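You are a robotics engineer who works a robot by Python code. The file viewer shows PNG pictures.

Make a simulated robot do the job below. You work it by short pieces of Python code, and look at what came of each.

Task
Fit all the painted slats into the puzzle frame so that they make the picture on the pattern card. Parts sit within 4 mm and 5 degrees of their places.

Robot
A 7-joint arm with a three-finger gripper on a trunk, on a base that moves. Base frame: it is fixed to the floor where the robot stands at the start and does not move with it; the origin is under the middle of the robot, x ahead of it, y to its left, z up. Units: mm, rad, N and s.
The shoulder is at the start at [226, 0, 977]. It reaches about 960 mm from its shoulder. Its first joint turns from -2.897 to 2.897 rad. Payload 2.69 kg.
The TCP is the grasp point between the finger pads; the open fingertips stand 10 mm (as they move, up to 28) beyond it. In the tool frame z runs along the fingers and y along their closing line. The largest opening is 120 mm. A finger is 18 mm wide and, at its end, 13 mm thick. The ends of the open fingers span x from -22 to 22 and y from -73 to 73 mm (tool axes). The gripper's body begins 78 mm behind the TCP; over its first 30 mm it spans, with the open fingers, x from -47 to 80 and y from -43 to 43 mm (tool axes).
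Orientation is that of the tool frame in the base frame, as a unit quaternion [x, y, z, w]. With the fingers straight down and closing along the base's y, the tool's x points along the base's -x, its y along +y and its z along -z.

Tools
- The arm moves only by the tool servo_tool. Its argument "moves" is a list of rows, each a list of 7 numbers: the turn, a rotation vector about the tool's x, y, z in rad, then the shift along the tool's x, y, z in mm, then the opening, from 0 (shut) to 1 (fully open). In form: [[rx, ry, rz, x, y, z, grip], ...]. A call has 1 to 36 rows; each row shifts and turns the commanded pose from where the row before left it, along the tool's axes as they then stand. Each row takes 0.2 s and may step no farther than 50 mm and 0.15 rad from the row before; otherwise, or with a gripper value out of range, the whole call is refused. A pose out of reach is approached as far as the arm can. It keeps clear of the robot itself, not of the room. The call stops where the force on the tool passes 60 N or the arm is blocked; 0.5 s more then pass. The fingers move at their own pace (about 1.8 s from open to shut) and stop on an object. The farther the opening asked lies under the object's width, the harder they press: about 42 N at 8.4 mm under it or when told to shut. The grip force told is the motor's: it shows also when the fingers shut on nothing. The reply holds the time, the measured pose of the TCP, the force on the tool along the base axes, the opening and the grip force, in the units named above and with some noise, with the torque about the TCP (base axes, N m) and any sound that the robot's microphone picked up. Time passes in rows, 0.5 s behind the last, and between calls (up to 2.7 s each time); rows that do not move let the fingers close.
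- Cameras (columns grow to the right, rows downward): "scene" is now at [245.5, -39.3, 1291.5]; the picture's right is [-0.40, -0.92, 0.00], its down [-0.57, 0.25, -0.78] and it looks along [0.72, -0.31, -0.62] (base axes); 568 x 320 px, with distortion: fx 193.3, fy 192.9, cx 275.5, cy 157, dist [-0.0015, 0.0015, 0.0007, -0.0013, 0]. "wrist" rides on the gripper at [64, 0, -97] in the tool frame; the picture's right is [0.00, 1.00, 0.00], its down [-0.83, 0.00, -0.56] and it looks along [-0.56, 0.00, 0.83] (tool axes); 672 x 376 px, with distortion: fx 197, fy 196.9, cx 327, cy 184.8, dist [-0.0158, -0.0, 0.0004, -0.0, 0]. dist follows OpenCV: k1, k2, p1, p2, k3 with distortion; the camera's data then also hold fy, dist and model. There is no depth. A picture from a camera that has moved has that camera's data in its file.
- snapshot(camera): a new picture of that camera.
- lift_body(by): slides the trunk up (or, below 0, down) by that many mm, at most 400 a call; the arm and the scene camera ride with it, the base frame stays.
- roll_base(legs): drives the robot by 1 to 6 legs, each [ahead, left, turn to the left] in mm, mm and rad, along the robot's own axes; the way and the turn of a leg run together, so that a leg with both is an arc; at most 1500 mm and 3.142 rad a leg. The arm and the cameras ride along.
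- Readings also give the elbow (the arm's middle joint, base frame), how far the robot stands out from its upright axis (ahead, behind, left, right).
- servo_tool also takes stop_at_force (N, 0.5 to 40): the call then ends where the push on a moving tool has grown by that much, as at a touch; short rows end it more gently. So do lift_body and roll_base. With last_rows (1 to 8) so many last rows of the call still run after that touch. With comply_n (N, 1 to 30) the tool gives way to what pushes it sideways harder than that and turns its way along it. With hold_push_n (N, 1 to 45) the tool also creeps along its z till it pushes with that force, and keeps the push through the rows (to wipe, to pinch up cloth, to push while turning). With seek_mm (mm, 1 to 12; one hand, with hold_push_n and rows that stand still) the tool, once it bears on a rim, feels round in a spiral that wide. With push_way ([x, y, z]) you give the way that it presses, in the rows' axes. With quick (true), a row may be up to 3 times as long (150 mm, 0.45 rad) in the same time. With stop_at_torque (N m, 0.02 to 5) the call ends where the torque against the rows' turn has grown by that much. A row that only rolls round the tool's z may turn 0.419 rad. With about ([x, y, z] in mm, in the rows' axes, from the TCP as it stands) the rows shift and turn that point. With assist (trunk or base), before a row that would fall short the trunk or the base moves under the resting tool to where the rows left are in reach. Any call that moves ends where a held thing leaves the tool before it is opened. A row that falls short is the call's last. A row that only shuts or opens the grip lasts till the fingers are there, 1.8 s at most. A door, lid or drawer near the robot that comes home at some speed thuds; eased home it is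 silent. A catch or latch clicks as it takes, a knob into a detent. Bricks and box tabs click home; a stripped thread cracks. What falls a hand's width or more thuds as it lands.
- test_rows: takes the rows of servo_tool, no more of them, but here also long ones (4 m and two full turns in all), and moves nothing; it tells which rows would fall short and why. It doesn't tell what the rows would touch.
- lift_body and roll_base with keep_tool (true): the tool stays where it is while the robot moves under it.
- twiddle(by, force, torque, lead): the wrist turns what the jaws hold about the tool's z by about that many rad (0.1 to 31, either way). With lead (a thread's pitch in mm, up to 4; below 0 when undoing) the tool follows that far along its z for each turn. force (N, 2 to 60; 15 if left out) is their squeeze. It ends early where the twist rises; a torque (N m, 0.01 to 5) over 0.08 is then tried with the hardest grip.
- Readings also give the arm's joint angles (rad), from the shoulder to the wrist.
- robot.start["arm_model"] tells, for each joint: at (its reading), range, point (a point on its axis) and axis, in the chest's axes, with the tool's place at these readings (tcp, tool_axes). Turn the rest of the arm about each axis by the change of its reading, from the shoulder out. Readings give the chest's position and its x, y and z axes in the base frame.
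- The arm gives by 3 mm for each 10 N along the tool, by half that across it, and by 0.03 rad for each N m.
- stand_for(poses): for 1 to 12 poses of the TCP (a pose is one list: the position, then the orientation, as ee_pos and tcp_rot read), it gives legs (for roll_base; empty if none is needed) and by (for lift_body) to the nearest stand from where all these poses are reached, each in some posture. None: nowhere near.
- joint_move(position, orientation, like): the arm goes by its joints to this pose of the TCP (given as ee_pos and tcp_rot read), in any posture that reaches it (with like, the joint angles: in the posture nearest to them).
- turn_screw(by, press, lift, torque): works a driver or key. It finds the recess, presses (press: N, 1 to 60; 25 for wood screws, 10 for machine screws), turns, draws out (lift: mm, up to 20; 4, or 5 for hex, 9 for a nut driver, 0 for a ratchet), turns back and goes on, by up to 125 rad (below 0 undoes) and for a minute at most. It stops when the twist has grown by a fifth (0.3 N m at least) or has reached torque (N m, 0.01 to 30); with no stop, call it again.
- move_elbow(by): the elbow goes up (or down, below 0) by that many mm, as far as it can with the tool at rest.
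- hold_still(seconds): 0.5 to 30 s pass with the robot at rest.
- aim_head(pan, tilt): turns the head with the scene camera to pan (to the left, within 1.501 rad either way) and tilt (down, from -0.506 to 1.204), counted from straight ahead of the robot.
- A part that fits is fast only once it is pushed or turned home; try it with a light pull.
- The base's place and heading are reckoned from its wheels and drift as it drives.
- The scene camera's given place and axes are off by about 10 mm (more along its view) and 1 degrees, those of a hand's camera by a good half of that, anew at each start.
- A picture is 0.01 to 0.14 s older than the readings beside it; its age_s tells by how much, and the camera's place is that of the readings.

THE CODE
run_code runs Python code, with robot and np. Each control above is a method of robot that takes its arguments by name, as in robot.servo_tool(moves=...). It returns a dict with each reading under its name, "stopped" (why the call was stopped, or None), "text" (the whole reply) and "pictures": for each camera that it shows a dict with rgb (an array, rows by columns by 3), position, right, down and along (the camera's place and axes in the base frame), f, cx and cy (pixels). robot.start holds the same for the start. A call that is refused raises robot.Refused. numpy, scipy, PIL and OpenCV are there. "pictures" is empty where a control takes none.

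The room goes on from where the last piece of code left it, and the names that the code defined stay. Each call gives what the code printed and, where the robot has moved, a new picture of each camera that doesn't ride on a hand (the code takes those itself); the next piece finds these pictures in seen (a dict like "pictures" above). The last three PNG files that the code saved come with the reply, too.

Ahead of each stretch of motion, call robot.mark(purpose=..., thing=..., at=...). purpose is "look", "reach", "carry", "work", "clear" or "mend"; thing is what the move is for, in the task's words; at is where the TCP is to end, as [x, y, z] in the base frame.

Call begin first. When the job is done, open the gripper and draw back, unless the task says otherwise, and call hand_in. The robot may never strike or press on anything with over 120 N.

Request:
begin()

```text
The code runs in /workdir/runs/start0.
clock: 0.0
ee_pos: [350.2, -291.0, 1043.3]
tcp_rot: [0.0, 1.0, 0.0, -0.001]
wrist_force: [-0.7, -1.6, 0.1]
torque: [-0.03, -0.01, 0.02]
opening: 120.2
grasp_force: 0.1
joint angles: [-0.024, 1.986, 0.908, 2.04, 0.866, 1.897, 0.859]
elbow: [546.3, -17.5, 1142.6]
trunk travel left (down, up): [-554.0, 59.0]
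robot x, y, heading: [1.1, 3.6, 0.001]
stands out: [625.0, 306.0, 306.0, 372.0]
chest position: [126.2, -1.0, 977.0]
chest axes: [[1.0, 0.0, 0.0], [0.0, 1.0, 0.0], [0.0, 0.0, 1.0]]
head pan, tilt: [-0.412, 0.672]
at 0 s; pictures: scene
```

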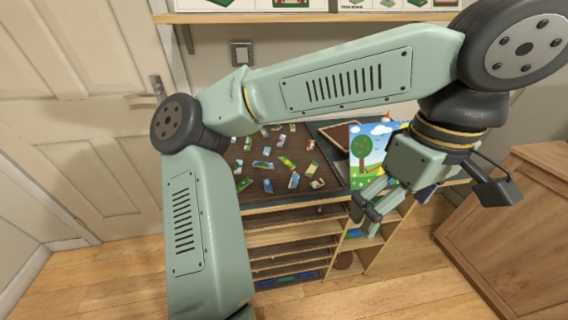

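```python
import numpy as np, cv2, json
from PIL import Image
print(robot.start.keys())
print(robot.start['arm_model'])
print(robot.start['text'])
s=robot.snapshot(camera='scene'); w=robot.snapshot(camera='wrist')
print(s['text']); print(w['text'])
for k,v in s['pictures']['scene'].items():
    if k!='rgb': print(k,v)
for k,v in w['pictures']['wrist'].items():
    if k!='rgb': print(k,v)
def save(name,rgb,sc=1,crop=None):
    im=rgb
    if crop is not None: im=im[crop[1]:crop[3],crop[0]:crop[2]]
    if sc!=1: im=cv2.resize(im,None,fx=sc,fy=sc,interpolation=cv2.INTER_CUBIC)
    Image.fromarray(im).save(name)
save('s0.png',s['pictures']['scene']['rgb'],3)
save('w0.png',w['pictures']['wrist']['rgb'],2)
```

```text
dict_keys(['stopped', 'text', 'clock', 'ee_pos', 'tcp_rot', 'wrist_force', 'torque', 'opening', 'grasp_force', 'joint angles', 'elbow', 'trunk travel left (down, up)', 'robot x, y, heading', 'stands out', 'chest position', 'chest axes', 'head pan, tilt', 'pictures', 'arm_model'])
{'at': [-0.02374, 1.98531, 0.90722, 2.04116, 0.86481, 1.8963, 0.85923], 'range': [[-2.86234, 2.86234], [-1.15192, 2.16421], [-2.56563, 2.56563], [0.03491, 2.56563], [-2.86234, 2.86234], [-2.00713, 2.00713], [-3.00197, 3.00197]], 'point': [[100.0, 0.0, 100.0], [100.0, 0.0, 0.0], [198.8, 2.3, 43.5], [421.3, -20.2, 164.9], [375.1, -114.8, 223.4], [223.6, -290.4, 301.8], [223.5, -290.4, 231.8]], 'axis': [[0.0, 0.0, -1.0], [0.0237, -0.9997, 0.0], [0.915, 0.0217, 0.4028], [0.3318, -0.6082, -0.7211], [-0.6191, -0.7172, 0.32], [0.7569, -0.6535, -0.0002], [-0.0003, 0.0, -1.0]], 'slides': [False, False, False, False, False, False, False], 'tcp': [223.5, -290.4, 66.4], 'tool_axes': [[-1.0, 0.0006, 0.0003], [0.0006, 1.0, 0.0], [-0.0003, 0.0, -1.0]]}
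clock: 0.0
ee_pos: [350.2, -291.0, 1043.3]
tcp_rot: [0.0, 1.0, 0.0, -0.001]
wrist_force: [-0.7, -1.6, 0.1]
torque: [-0.03, -0.01, 0.02]
opening: 120.2
grasp_force: 0.1
joint angles: [-0.024, 1.986, 0.908, 2.04, 0.866, 1.897, 0.859]
elbow: [546.3, -17.5, 1142.6]
trunk travel left (down, up): [-554.0, 59.0]
robot x, y, heading: [1.1, 3.6, 0.001]
stands out: [625.0, 306.0, 306.0, 372.0]
chest position: [126.2, -1.0, 977.0]
chest axes: [[1.0, 0.0, 0.0], [0.0, 1.0, 0.0], [0.0, 0.0, 1.0]]
head pan, tilt: [-0.412, 0.672]
taken
taken
position [ 245.5  -39.3 1291.5]
right [-0.4011 -0.916   0.    ]
down [-0.5703  0.2497 -0.7826]
along [ 0.7169 -0.3139 -0.6226]
f 193.3
cx 275.5
cy 157.0
fy 192.9
dist [-0.0015  0.0015  0.0007 -0.0013  0.    ]
model radial
age_s 0.035
position [ 285.4 -288.6 1141.4]
right [-2.5e-03  1.0e+00  4.0e-04]
down [0.8304 0.0019 0.5572]
along [ 0.5572  0.0017 -0.8304]
f 197.0
cx 327.0
cy 184.8
fy 196.9
dist [-0.0158 -0.      0.0004 -0.      0.    ]
model radial
age_s 0.03
at 0 s; pictures: s0.png, w0.png
```

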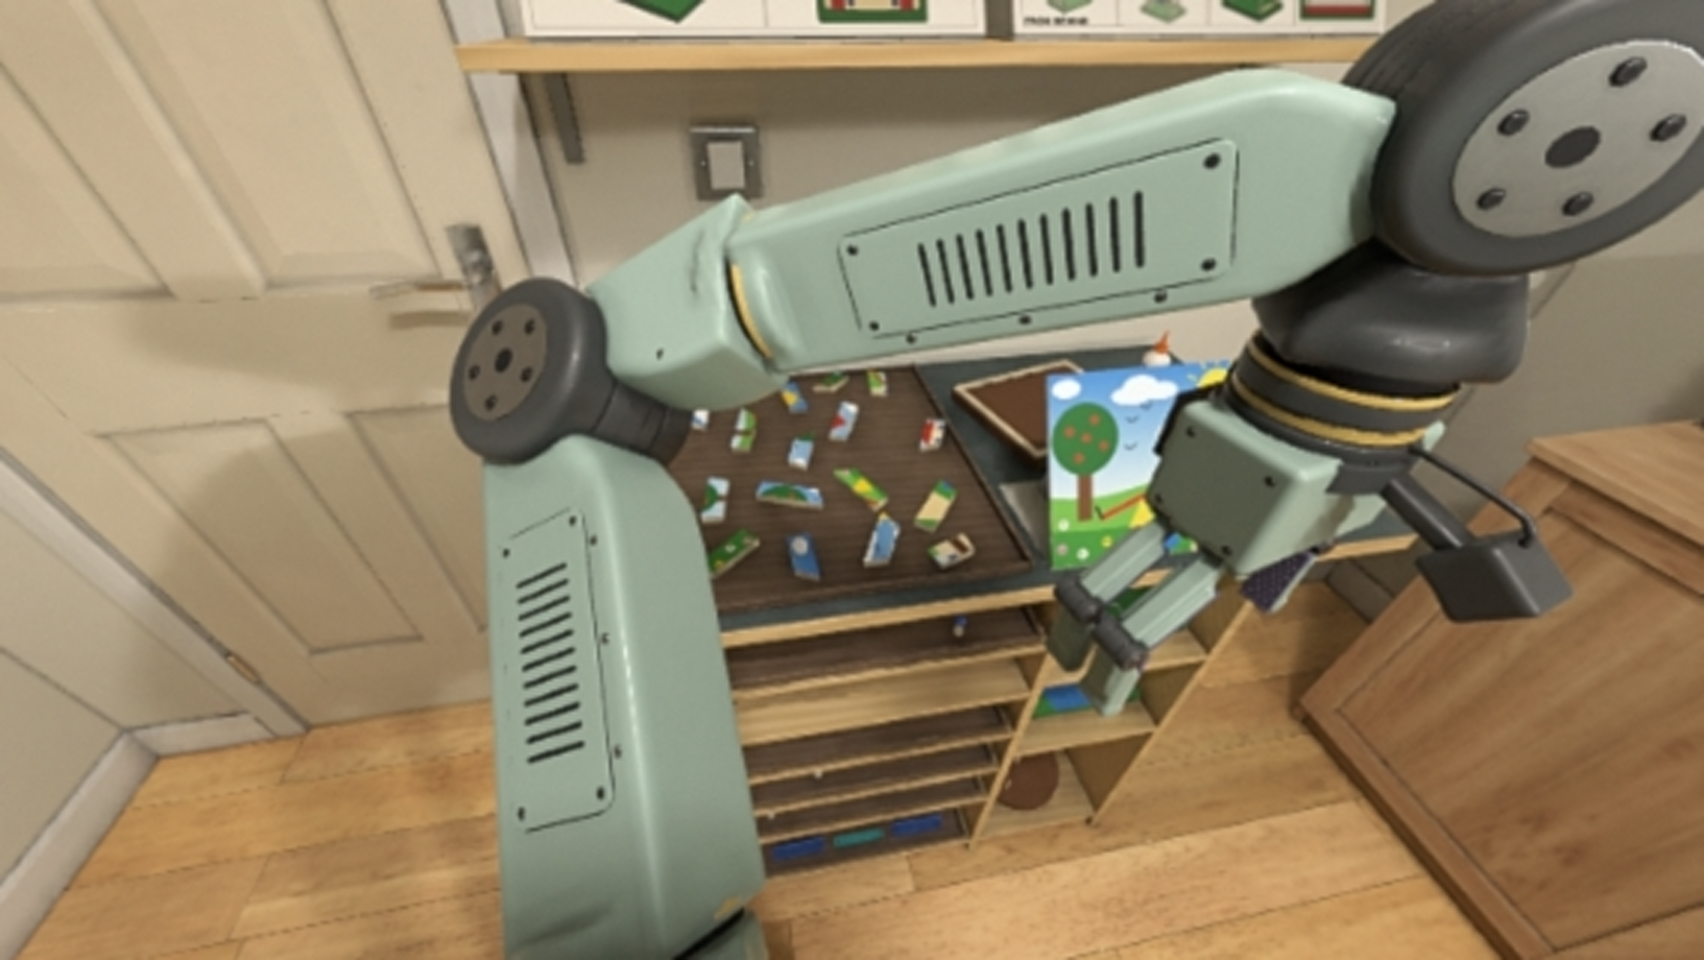

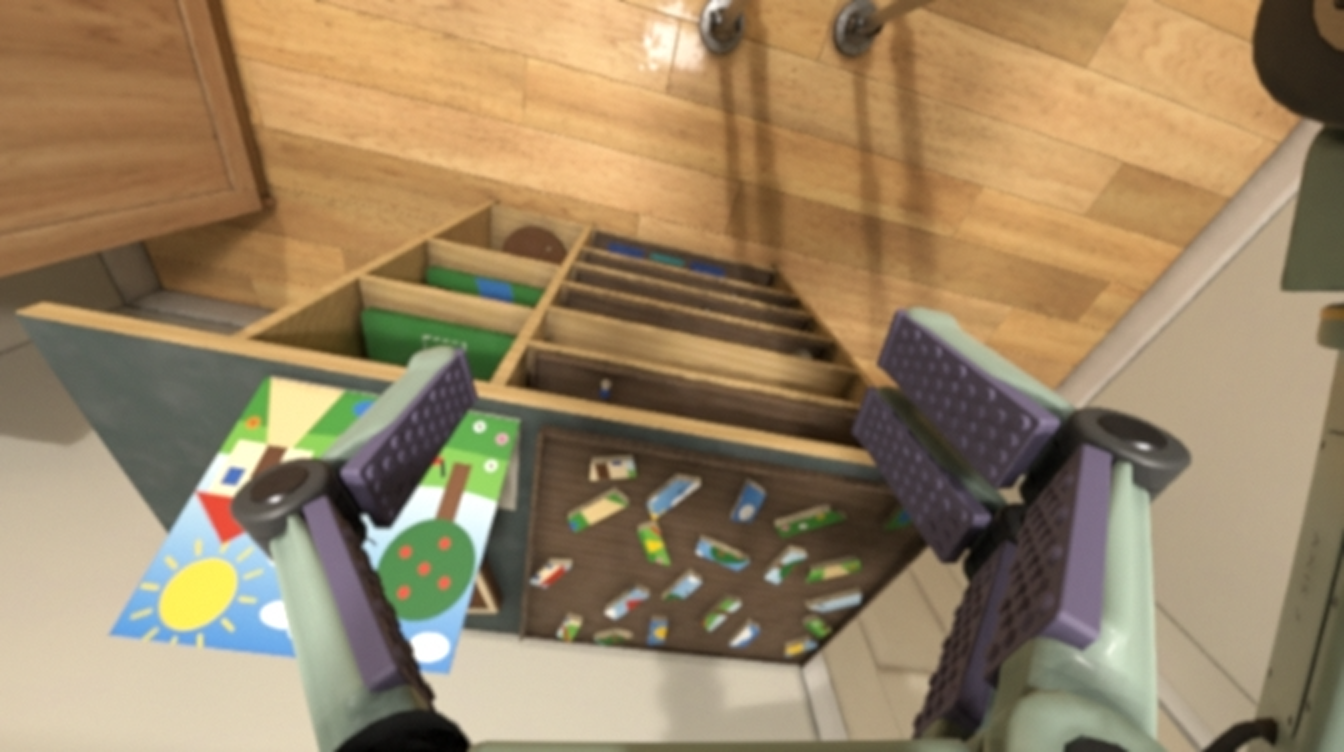

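```python
from scipy.spatial.transform import Rotation as Rot
def K(p): return np.array([[p['f'],0,p['cx']],[0,p['fy'],p['cy']],[0,0,1.]])
def Rc(p):
    M=np.array([p['right'],p['down'],p['along']],float).T
    u,_,vt=np.linalg.svd(M); return u@vt
def rays(p,uv):
    uv=np.array(uv,float).reshape(-1,1,2)
    n=cv2.undistortPoints(uv,K(p),np.array(p['dist'],float)).reshape(-1,2)
    d=np.c_[n,np.ones(len(n))]@Rc(p).T
    return d/np.linalg.norm(d,axis=1)[:,None]
def onz(p,uv,z):
    d=rays(p,uv); o=np.array(p['position'],float)
    t=(z-o[2])/d[:,2]; return o+d*t[:,None]
def proj(p,P):
    P=np.array(P,float).reshape(-1,3)
    c=(P-np.array(p['position']))@Rc(p)
    x=c[:,0]/c[:,2]; y=c[:,1]/c[:,2]; r2=x*x+y*y
    k1,k2,p1,p2,k3=p['dist']
    f=1+k1*r2+k2*r2*r2+k3*r2**3
    xd=x*f+2*p1*x*y+p2*(r2+2*x*x); yd=y*f+p1*(r2+2*y*y)+2*p2*x*y
    return np.c_[p['f']*xd+p['cx'],p['fy']*yd+p['cy']]
def tri(obs):
    A=np.zeros((3,3));b=np.zeros(3)
    for p,uv in obs:
        d=rays(p,[uv])[0];M=np.eye(3)-np.outer(d,d);A+=M;b+=M@np.array(p['position'])
    X=np.linalg.solve(A,b)
    return X.round(1),[ (proj(p,X)[0]-uv).round(1) for p,uv in obs]
S0=s['pictures']['scene'];W0=w['pictures']['wrist']
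def t2(a,b): return tri([(S0,(np.array(a)+.5)/3-.5),(W0,(np.array(b)+.5)/2-.5)])
for n,a,b in [('tray near right',(1030,567),(540,430)),('tray far right',(915,366),(521,637)),('slat door',(950,550),(612,468)),('slat roof',(932,433),(551,573)),('slat cloud',(803,553),(748,501)),('tree',(789,494),(722,553)),('card bl',(1052,569),(520,419)),('card tl',(1047,377),(450,672)),('frame corner',(1038,455),(496,610)),('shelf foot',(1092,822),(492,203))]:
    print(n,t2(a,b))
save('s0.png',S0['rgb'],7,(210,100,430,220))
save('w0.png',W0['rgb'],4,(40,150,480,350))
```

```text
tray near right (array([ 535.9, -392.9,  855.5]), [array([ 0.3, -3.2]), array([ 2.4, -4.6])])
tray far right (array([ 894.8, -468. ,  890.4]), [array([ 0.9, -1.7]), array([ 2.2, -2.9])])
slat door (array([ 583.7, -327.1,  860.7]), [array([ 0.3, -2.8]), array([ 1.8, -4. ])])
slat roof (array([ 751. , -408.5,  878.2]), [array([ 0.7, -1.9]), array([ 2. , -3.1])])
slat cloud (array([ 636.8, -183.9,  862.1]), [array([ 0.2, -2. ]), array([ 0.9, -2.8])])
tree (array([ 725.5, -203.2,  867.1]), [array([ 0.4, -2.2]), array([ 1.2, -3.2])])
card bl (array([ 523.7, -410.5,  855.3]), [array([ 0.2, -2.8]), array([ 2.1, -4.1])])
card tl (array([ 600.7, -421.8, 1031.2]), [array([ 1.5, -2.2]), array([ 4.6, -5.1])])
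frame corner (array([ 538.4, -373.8, 1009.9]), [array([ 4.2, -6.2]), array([ 12. , -12.9])])
shelf foot (array([ 482.8, -721.8,   13.8]), [array([-1.5, -3.2]), array([-0. , -3.5])])
at 0 s; pictures: s0.png, w0.png
```

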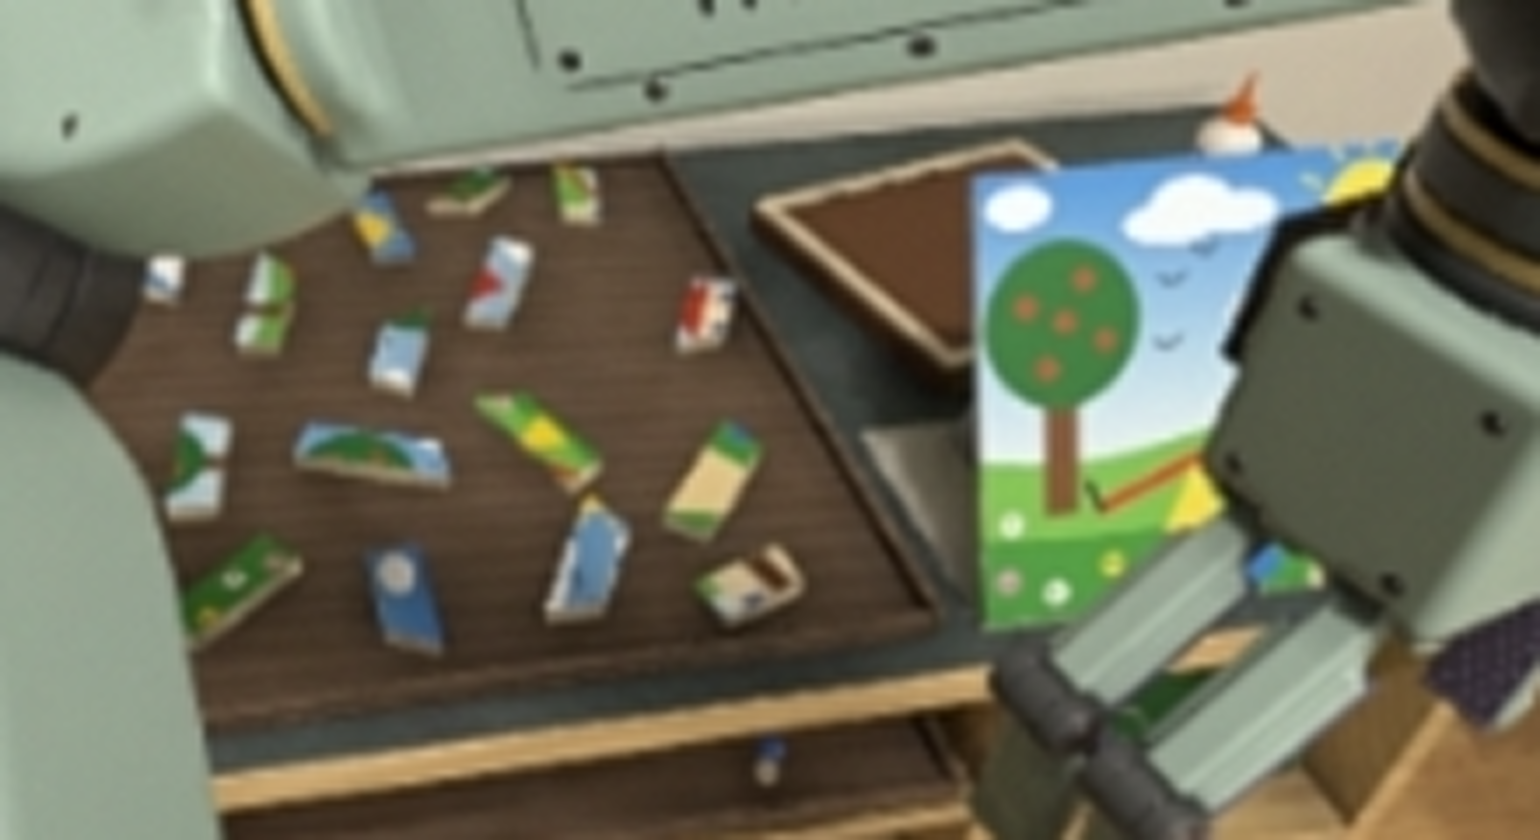

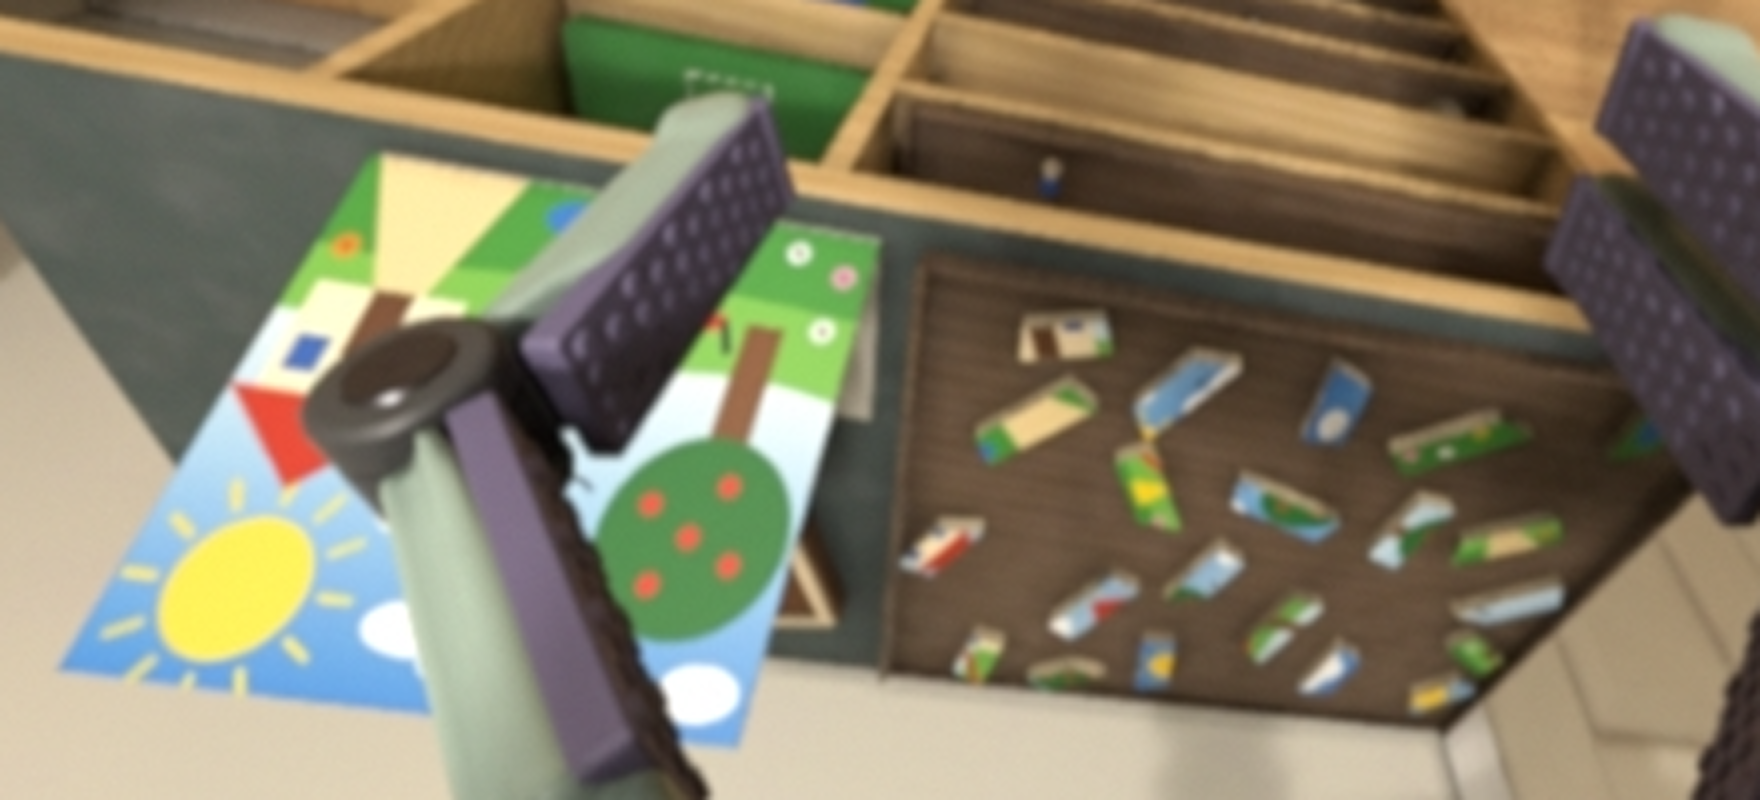

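```python
def w2(uv,z): return onz(W0,(np.array(uv,float)+.5)/2-.5,z).round(0)
def s3(uv,z): return onz(S0,(np.array(uv,float)+.5)/3-.5,z).round(0)
print('feet',w2([(720,30),(855,30)],0))
for z in (840,860):
    print(z,'edge wrist',w2([(20,313),(480,396),(860,462)],z))
    print('tray wrist',w2([(540,430),(521,637),(803,662),(900,487)],z))
    print('edge scene',s3([(722,633),(1050,586),(1410,535)],z))
    print('tray scene',s3([(1030,567),(915,366),(715,610)],z))
    print('frame',s3([(952,388),(1068,361),(1038,455)],z+15),'back',s3([(920,365),(1150,346)],z))
print('floor',s3([(1092,822),(972,845),(310,728),(490,700),(130,735),(1295,712),(1540,955)],0))
print('floor w',w2([(492,203),(590,228),(775,270),(270,203),(1060,395),(1310,130)],0))
print(rays(S0,(np.array([(460,70),(460,45),(1370,40),(1370,62),(575,160),(725,165)])+.5)/3-.5))
save('s0.png',S0['rgb'],6,(130,0,400,100))
save('w0.png',W0['rgb'],5,(300,0,672,120))
```

```text
feet [[ 138. -143.    0.]
 [ 135.  159.    0.]]
840 edge wrist [[ 428. -843.  840.]
 [ 518. -457.  840.]
 [ 609.  -62.  840.]]
tray wrist [[ 562. -405.  840.]
 [1040. -516.  840.]
 [1145.   -8.  840.]
 [ 650.   -2.  840.]]
edge scene [[ 585.  -81.  840.]
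 [ 507. -398.  840.]
 [ 405. -812.  840.]]
tray scene [[ 536. -396.  840.]
 [ 963. -509.  840.]
 [ 613.  -82.  840.]]
frame [[ 858. -509.  855.]
 [ 856. -726.  855.]
 [ 674. -516.  855.]] back [[ 962. -518.  840.]
 [ 863. -918.  840.]]
860 edge wrist [[ 419. -806.  860.]
 [ 503. -445.  860.]
 [ 587.  -77.  860.]]
tray wrist [[ 544. -398.  860.]
 [ 990. -501.  860.]
 [1088.  -27.  860.]
 [ 626.  -21.  860.]]
edge scene [[ 570.  -79.  860.]
 [ 496. -382.  860.]
 [ 398. -778.  860.]]
tray scene [[ 523. -380.  860.]
 [ 931. -488.  860.]
 [ 597.  -80.  860.]]
frame [[ 830. -487.  875.]
 [ 828. -695.  875.]
 [ 654. -494.  875.]] back [[ 930. -497.  860.]
 [ 836. -880.  860.]]
floor [[  468.  -725.     0.]
 [  531.  -477.     0.]
 [ 1343.   775.     0.]
 [ 1253.   399.     0.]
 [ 1488.  1143.     0.]
 [  458. -1336.     0.]
 [   -8. -1289.     0.]]
floor w [[  503.  -731.     0.]
 [  570.  -469.     0.]
 [  690.    73.     0.]
 [  498. -1347.     0.]
 [ 1158.  1219.     0.]
 [  300.  1402.     0.]]
[[ 0.99611032  0.06686845 -0.05738323]
 [ 0.99779668  0.05800012 -0.03221434]
 [ 0.49073541 -0.87100287 -0.02308159]
 [ 0.48235574 -0.87493757 -0.04262842]
 [ 0.98547485 -0.04135773 -0.16470841]
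 [ 0.95162024 -0.24858388 -0.18062386]]
at 0 s; pictures: s0.png, w0.png
```

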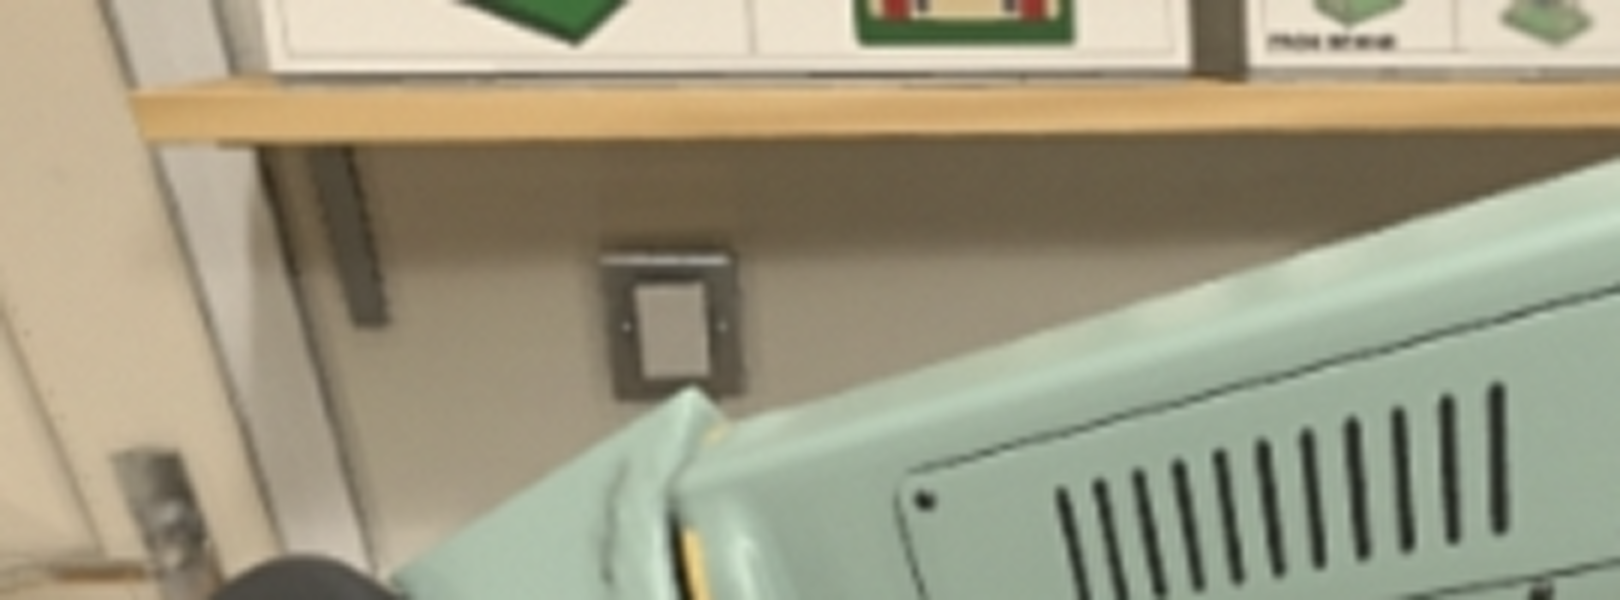

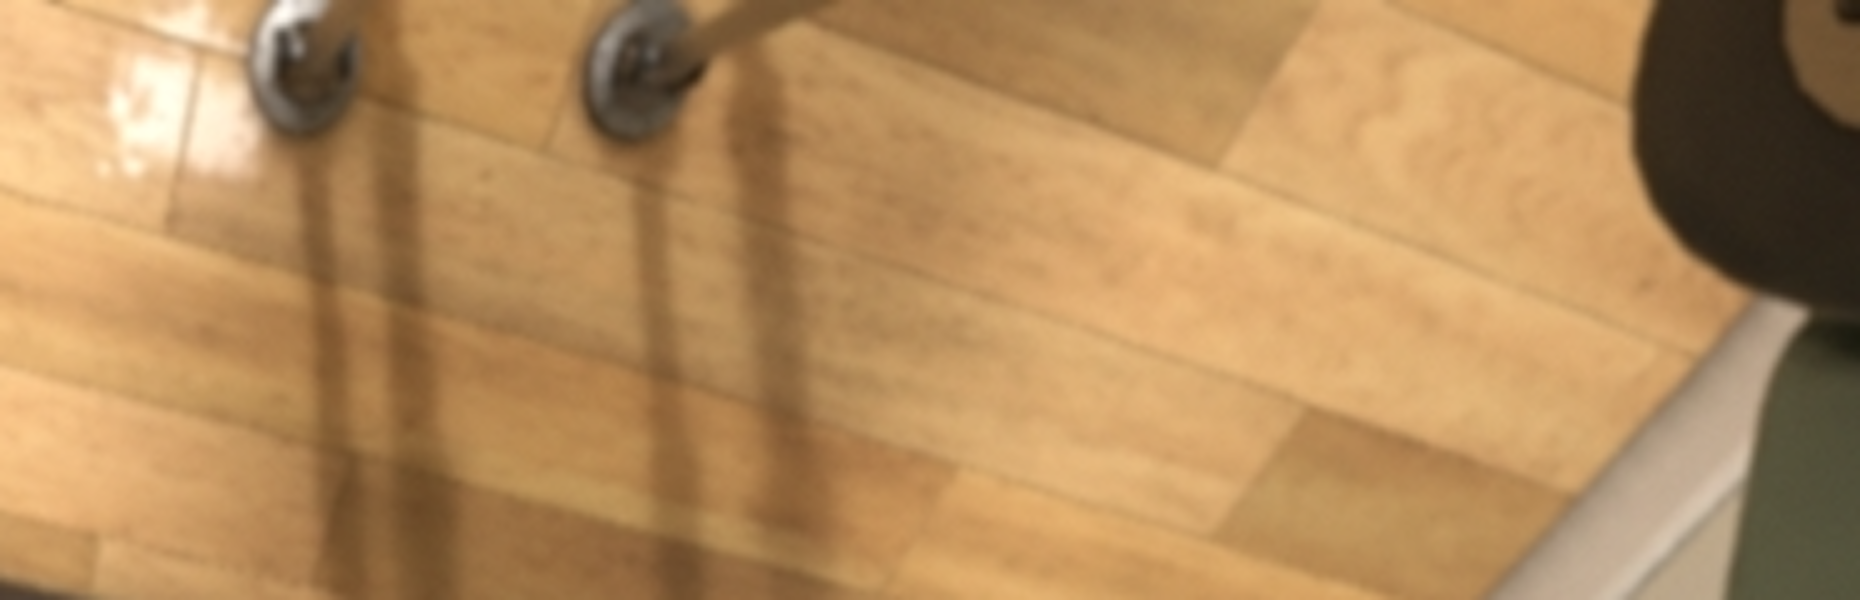

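```python
am=robot.start['arm_model']
Q0=np.array(am['at']);PT=np.array(am['point']);AX=np.array(am['axis']);AX/=np.linalg.norm(AX,axis=1)[:,None];RNG=np.array(am['range'])
TCP0=np.array(am['tcp']);RT0=np.array(am['tool_axes']).T
def fk(q,chest=np.zeros(3),Rch=np.eye(3)):
    R=np.eye(3);t=np.zeros(3);pts=[];axs=[]
    for i in range(7):
        p=R@PT[i]+t;a=R@AX[i];pts.append(Rch@p+chest);axs.append(Rch@a)
        Ri=Rot.from_rotvec(a*(q[i]-Q0[i])).as_matrix()
        R=Ri@R;t=Ri@(t-p)+p
    return Rch@(R@TCP0+t)+chest,Rch@R@RT0,np.array(pts),np.array(axs)
for q4 in (0.035,0.3,0.6,1,2,2.565):
    q=Q0.copy();q[3]=q4;p,R,pts,_=fk(q);print(q4,np.linalg.norm(pts[5]-pts[1]))
TH=-0.227;U=np.array([np.cos(TH),np.sin(TH),0]);V=np.array([-np.sin(TH),np.cos(TH),0])
def uv(P): P=np.array(P,float).reshape(-1,3);return np.c_[P@U,P@V,P[:,2]].round(0)
sl=[(612,468),(598,510),(674,494),(748,501),(809,520),(905,517),(654,543),(722,553),(786,565),(833,570),(551,573),(627,602),(682,586),(722,613),(834,601),(570,627),(613,637),(657,630),(745,633),(817,628),(800,647)]
SL=w2(sl,865);print(uv(SL))
print('frame',uv(s3([(952,388),(1068,361),(1038,455)],875)))
print('card',uv(w2([(520,419),(270,378)],857)),uv([[600.7,-421.8,1031]]))
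```

```text
0.035 721.0872624313691
0.3 722.4366770827172
0.6 708.6880661969556
1 665.7040692652995
2 448.459647458944
2.565 272.44803210172887
[[ 650. -190.  865.]
 [ 720. -193.  865.]
 [ 675. -118.  865.]
 [ 668.  -37.  865.]
 [ 685.   44.  865.]
 [ 655.  149.  865.]
 [ 767. -118.  865.]
 [ 769.  -32.  865.]
 [ 777.   56.  865.]
 [ 775.  121.  865.]
 [ 864. -234.  865.]
 [ 915. -123.  865.]
 [ 856.  -59.  865.]
 [ 917.   18.  865.]
 [ 849.  161.  865.]
 [1011. -192.  865.]
 [1029. -124.  865.]
 [ 990.  -62.  865.]
 [ 970.   74.  865.]
 [ 930.  176.  865.]
 [ 999.  179.  865.]]
frame [[ 918. -288.  875.]
 [ 963. -491.  875.]
 [ 748. -334.  875.]]
card [[ 612. -286.  857.]
 [ 615. -507.  857.]] [[ 680. -276. 1031.]]
at 0 s; pictures: none, as the robot has not moved
```

```python
import pickle,os
LOG=[]   # all pictures with readings
def snap(cam='wrist',tag=''):
    r=robot.snapshot(camera=cam);p=dict(r['pictures'][cam]);p['tag']=tag;p['cam']=cam
    p['rd']={k:v for k,v in r.items() if k not in('pictures','text')}
    p['last']={k:v for k,v in LAST.items() if k not in('pictures','text','arm_model')}
    LOG.append(p);return p
LAST=robot.start
tg=159*U-100*V-np.array([1.1,3.6,0]);th=TH-0.001
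M=np.array([[np.sin(th)/th,-(1-np.cos(th))/th],[(1-np.cos(th))/th,np.sin(th)/th]])
al=np.linalg.solve(M,tg[:2]);print(al)
robot.mark(purpose='reach',thing='stand at the counter with the slats and the puzzle frame',at=(509*U-391*V+[0,0,1043]).tolist())
LAST=robot.roll_base(legs=[[float(al[0]),float(al[1]),float(th)]]);print(LAST['text'])
W1=snap('wrist','card');S1=snap('scene','stand')
print(W1['rd'])
save('w.png',W1['rgb'],2.5);save('s.png',S1['rgb'],3)
```

```text
[ 146.34340278 -121.25524605]
clock: 1.9
ee_pos: [403.6, -502.0, 1043.3]
tcp_rot: [0.116, 0.993, 0.0, 0.0]
wrist_force: [0.6, -0.4, -0.3]
torque: [0.04, 0.04, 0.01]
opening: 120.2
grasp_force: 0.2
joint angles: [-0.024, 1.986, 0.908, 2.04, 0.866, 1.897, 0.859]
elbow: [659.4, -285.9, 1141.2]
trunk travel left (down, up): [-554.0, 59.0]
robot x, y, heading: [129.2, -137.7, -0.235]
stands out: [625.0, 306.0, 306.0, 372.0]
chest position: [252.6, -165.1, 977.5]
chest axes: [[0.9733, -0.2296, -0.0002], [0.2296, 0.9733, 0.0003], [0.0001, -0.0003, 1.0]]
head pan, tilt: [-0.412, 0.672]
{'stopped': None, 'taken': ''}
at 2 s; pictures: scene, w.png, s.png
```

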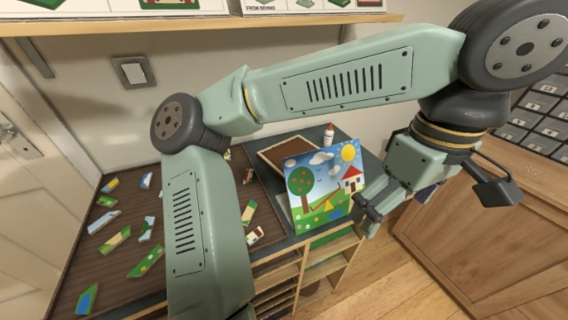

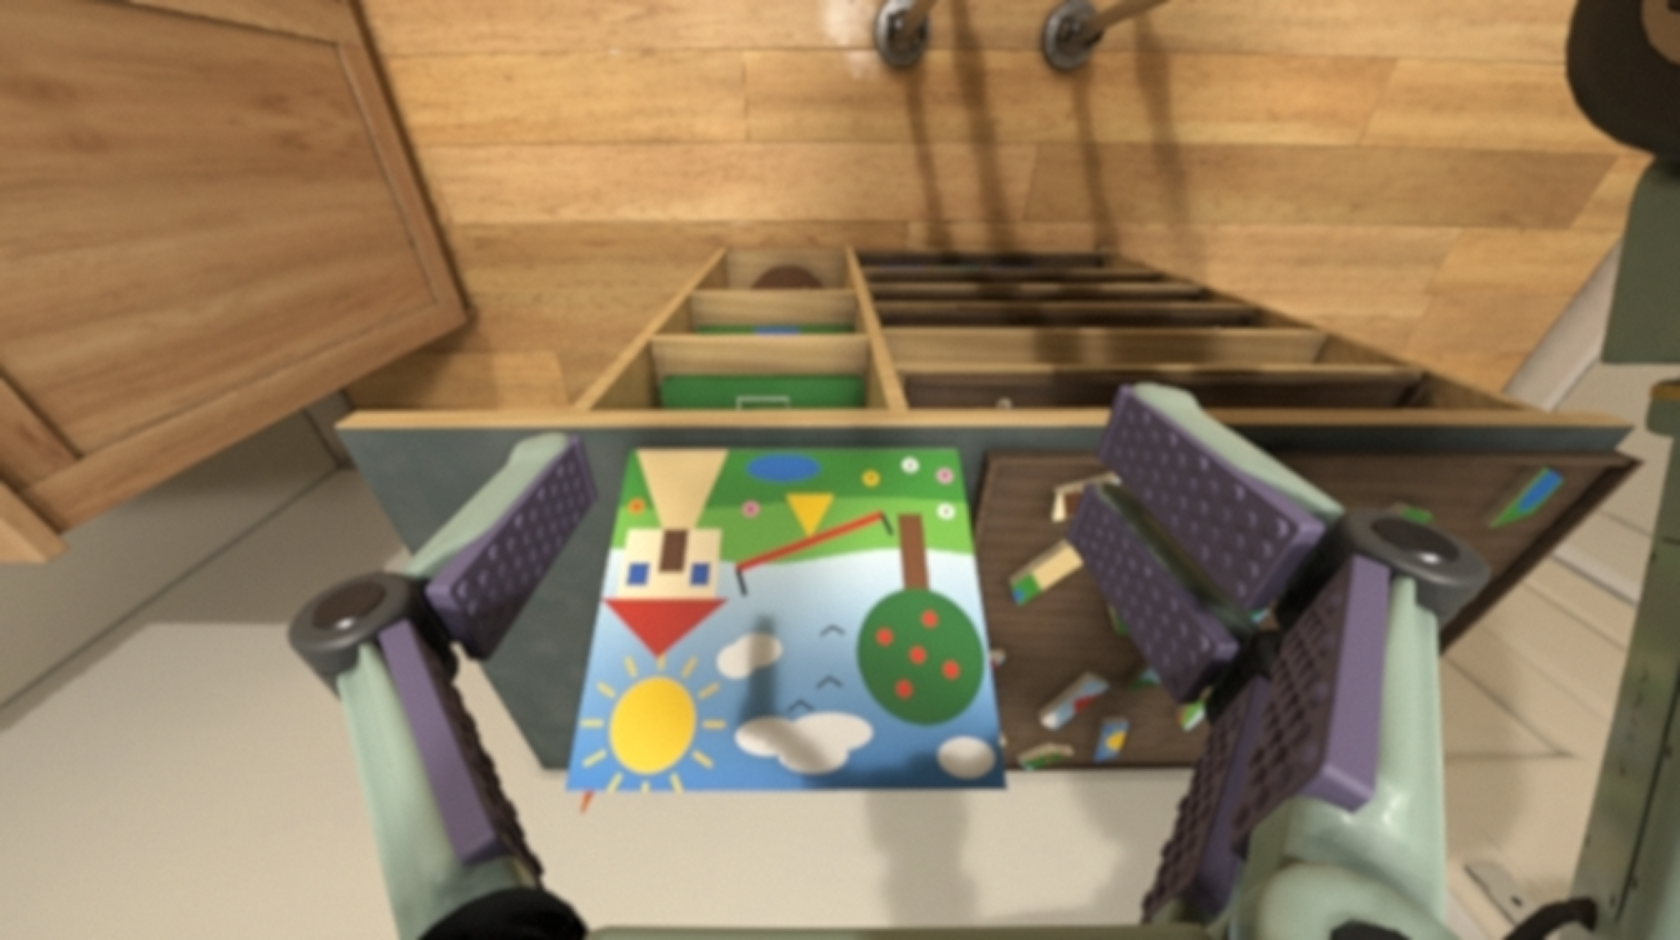

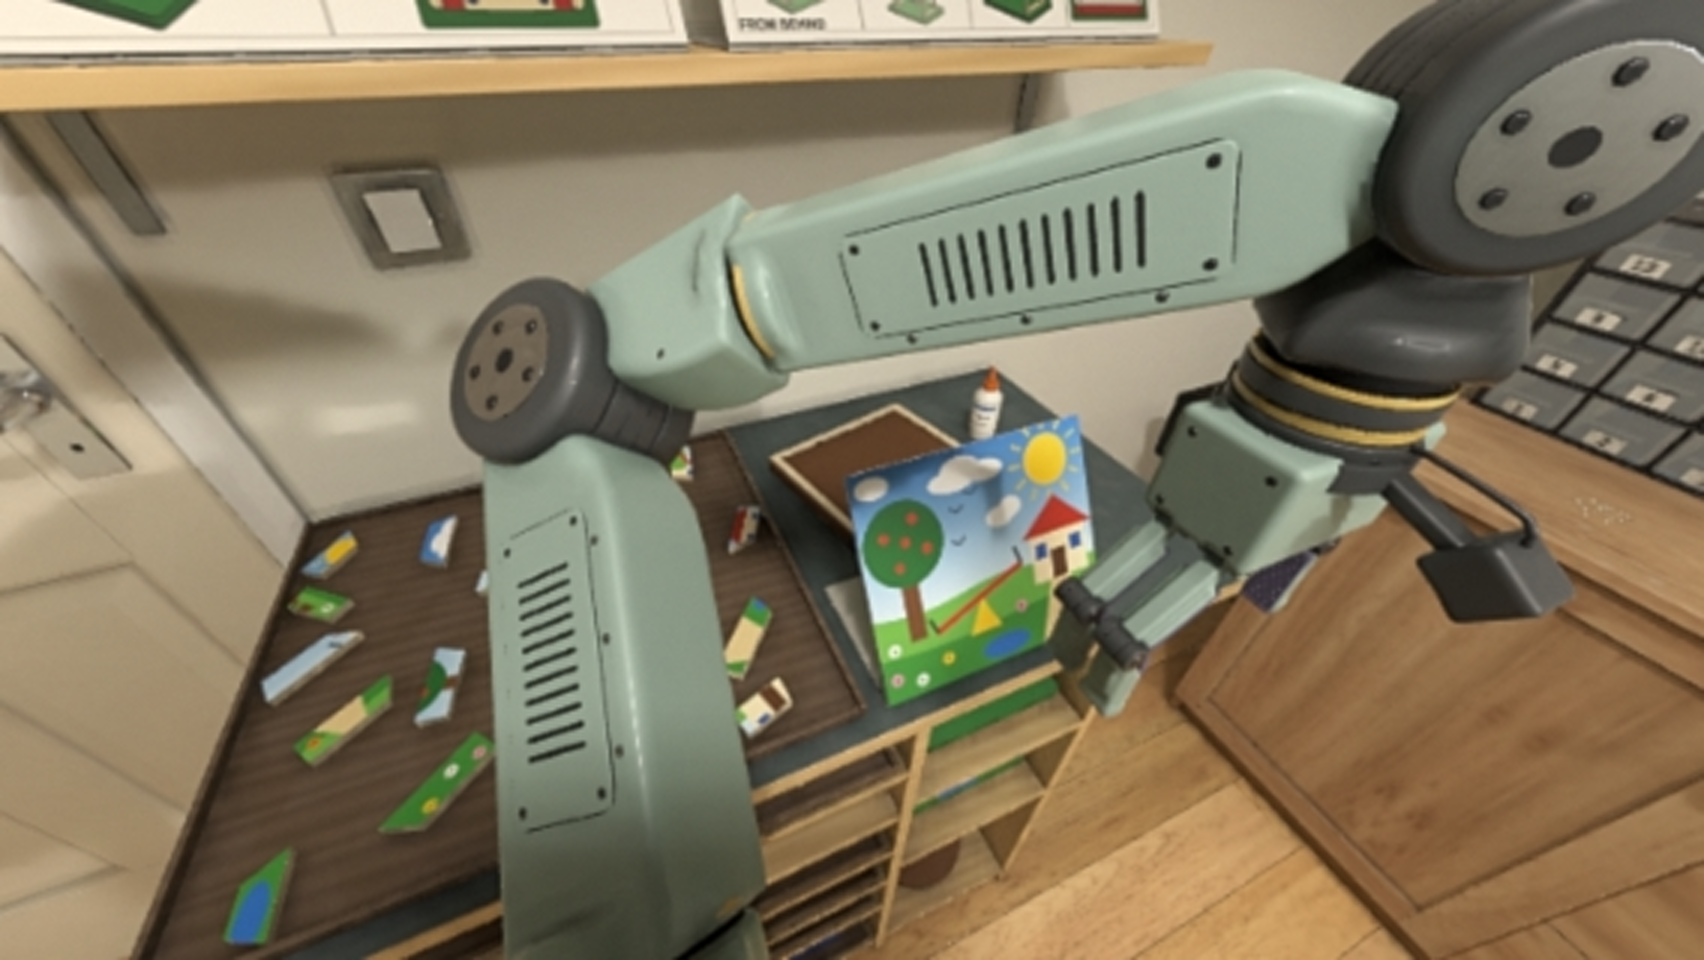

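```python
def snapn(cam='wrist',tag='',n=4):
    ps=[robot.snapshot(camera=cam)['pictures'][cam] for i in range(n)]
    p=dict(ps[0]);p['rgb']=np.mean([q['rgb'].astype(np.float32) for q in ps],0).round().astype(np.uint8)
    p['poses']=[(np.array(q['position']),Rc(q)) for q in ps]
    p['position']=np.mean([q['position'] for q in ps],0)
    for k in('right','down','along'): p[k]=np.mean([q[k] for q in ps],0)
    p['tag']=tag;p['cam']=cam;p['last']={k:v for k,v in LAST.items() if k not in('pictures','text','arm_model')}
    LOG.append(p);return p
W1=snapn('wrist','card',8);S1=snapn('scene','stand',8)
print([q[0] for q in W1['poses']])
f3=lambda a:(np.array(a,float)+.5)/3-.5; f2=lambda a:(np.array(a,float)+.5)/2-.5; f25=lambda a:(np.array(a,float)+.5)/2.5-.5
def show(n,obs):
    X,e=tri(obs);print(n,uv(X),e)
show('card bl',[(W0,f2((520,419))),(W1,f25((957,449)))])
show('card br',[(W0,f2((270,378))),(W1,f25((634,450)))])
show('card tl',[(W0,f2((450,672))),(W1,f25((1007,788)))])
show('card tr',[(W0,f2((110,633))),(W1,f25((565,790)))])
show('tray nr',[(W0,f2((540,430))),(W1,f25((988,455)))])
show('table nr',[(W0,f2((20,313))),(W1,f25((337,427)))])
show('sun',[(W0,f2((657,630))),(W1,f25((1113,740)))])
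show('frame fl',[(S0,f3((952,388))),(S1,f3((770,460)))])
show('frame fr',[(S0,f3((1068,361))),(S1,f3((895,404)))])
show('tray fr',[(S0,f3((915,366))),(S1,f3((725,430)))])
show('tray nr',[(S0,f3((1030,567))),(S1,f3((865,708)))])
show('switch',[(S0,f3((727,165))),(S1,f3((402,220)))])
show('bracket',[(S0,f3((575,161))),(S1,f3((148,234)))])
show('sheet corner',[(S0,f3((986,35))),(S1,f3((686,44)))])
src=np.float32([f25((1007,788)),f25((565,790)),f25((634,450)),f25((957,449))])
Hc=cv2.getPerspectiveTransform(src,np.float32([[0,0],[1100,0],[1100,940],[0,940]]))
card=cv2.warpPerspective(W1['rgb'],Hc,(1100,940),flags=cv2.INTER_CUBIC);save('card.png',card)
save('s.png',S1['rgb'],10,(240,115,380,245))
```

```text
[array([ 340.9, -483.9, 1140.1]), array([ 340.9, -483.9, 1140.1]), array([ 340.9, -483.9, 1140.1]), array([ 340.9, -483.9, 1140.1]), array([ 340.9, -483.9, 1140.1]), array([ 340.9, -483.9, 1140.1]), array([ 340.9, -483.9, 1140.1]), array([ 340.9, -483.9, 1140.1])]
card bl [[ 636. -292.  831.]] [array([-0.1, -0.3]), array([0.1, 0.3])]
card br [[ 635. -530.  834.]] [array([-0.4, -0.7]), array([0.4, 0.6])]
card tl [[ 740. -291. 1018.]] [array([ 0.2, -1.1]), array([0.4, 1.2])]
card tr [[ 740. -534. 1018.]] [array([ 0.1, -0.4]), array([0. , 0.4])]
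tray nr [[ 638. -269.  838.]] [array([-0.2, -0.9]), array([0.5, 1. ])]
table nr [[ 622. -756.  822.]] [array([-0.7, -0.5]), array([0.6, 0.5])]
sun [[1021.  -54.  851.]] [array([-0. , -0.4]), array([0.2, 0.4])]
frame fl [[ 986. -320.  832.]] [array([0.1, 0.1]), array([-0.2, -0.1])]
frame fr [[1017. -526.  846.]] [array([-0.5, -0.4]), array([0.6, 0.4])]
tray fr [[1082. -288.  826.]] [array([-0.3, -0.3]), array([0.4, 0.4])]
tray nr [[ 638. -285.  807.]] [array([-0.1, -0.1]), array([0.2, 0.1])]
switch [[1104.  -10. 1134.]] [array([-0. , -0.1]), array([0.1, 0.1])]
bracket [[1119.  180. 1141.]] [array([0.1, 0.4]), array([-0.4, -0.5])]
sheet corner [[ 889. -255. 1275.]] [array([-0. ,  0.2]), array([-0. , -0.3])]
at 2 s; pictures: card.png, s.png
```

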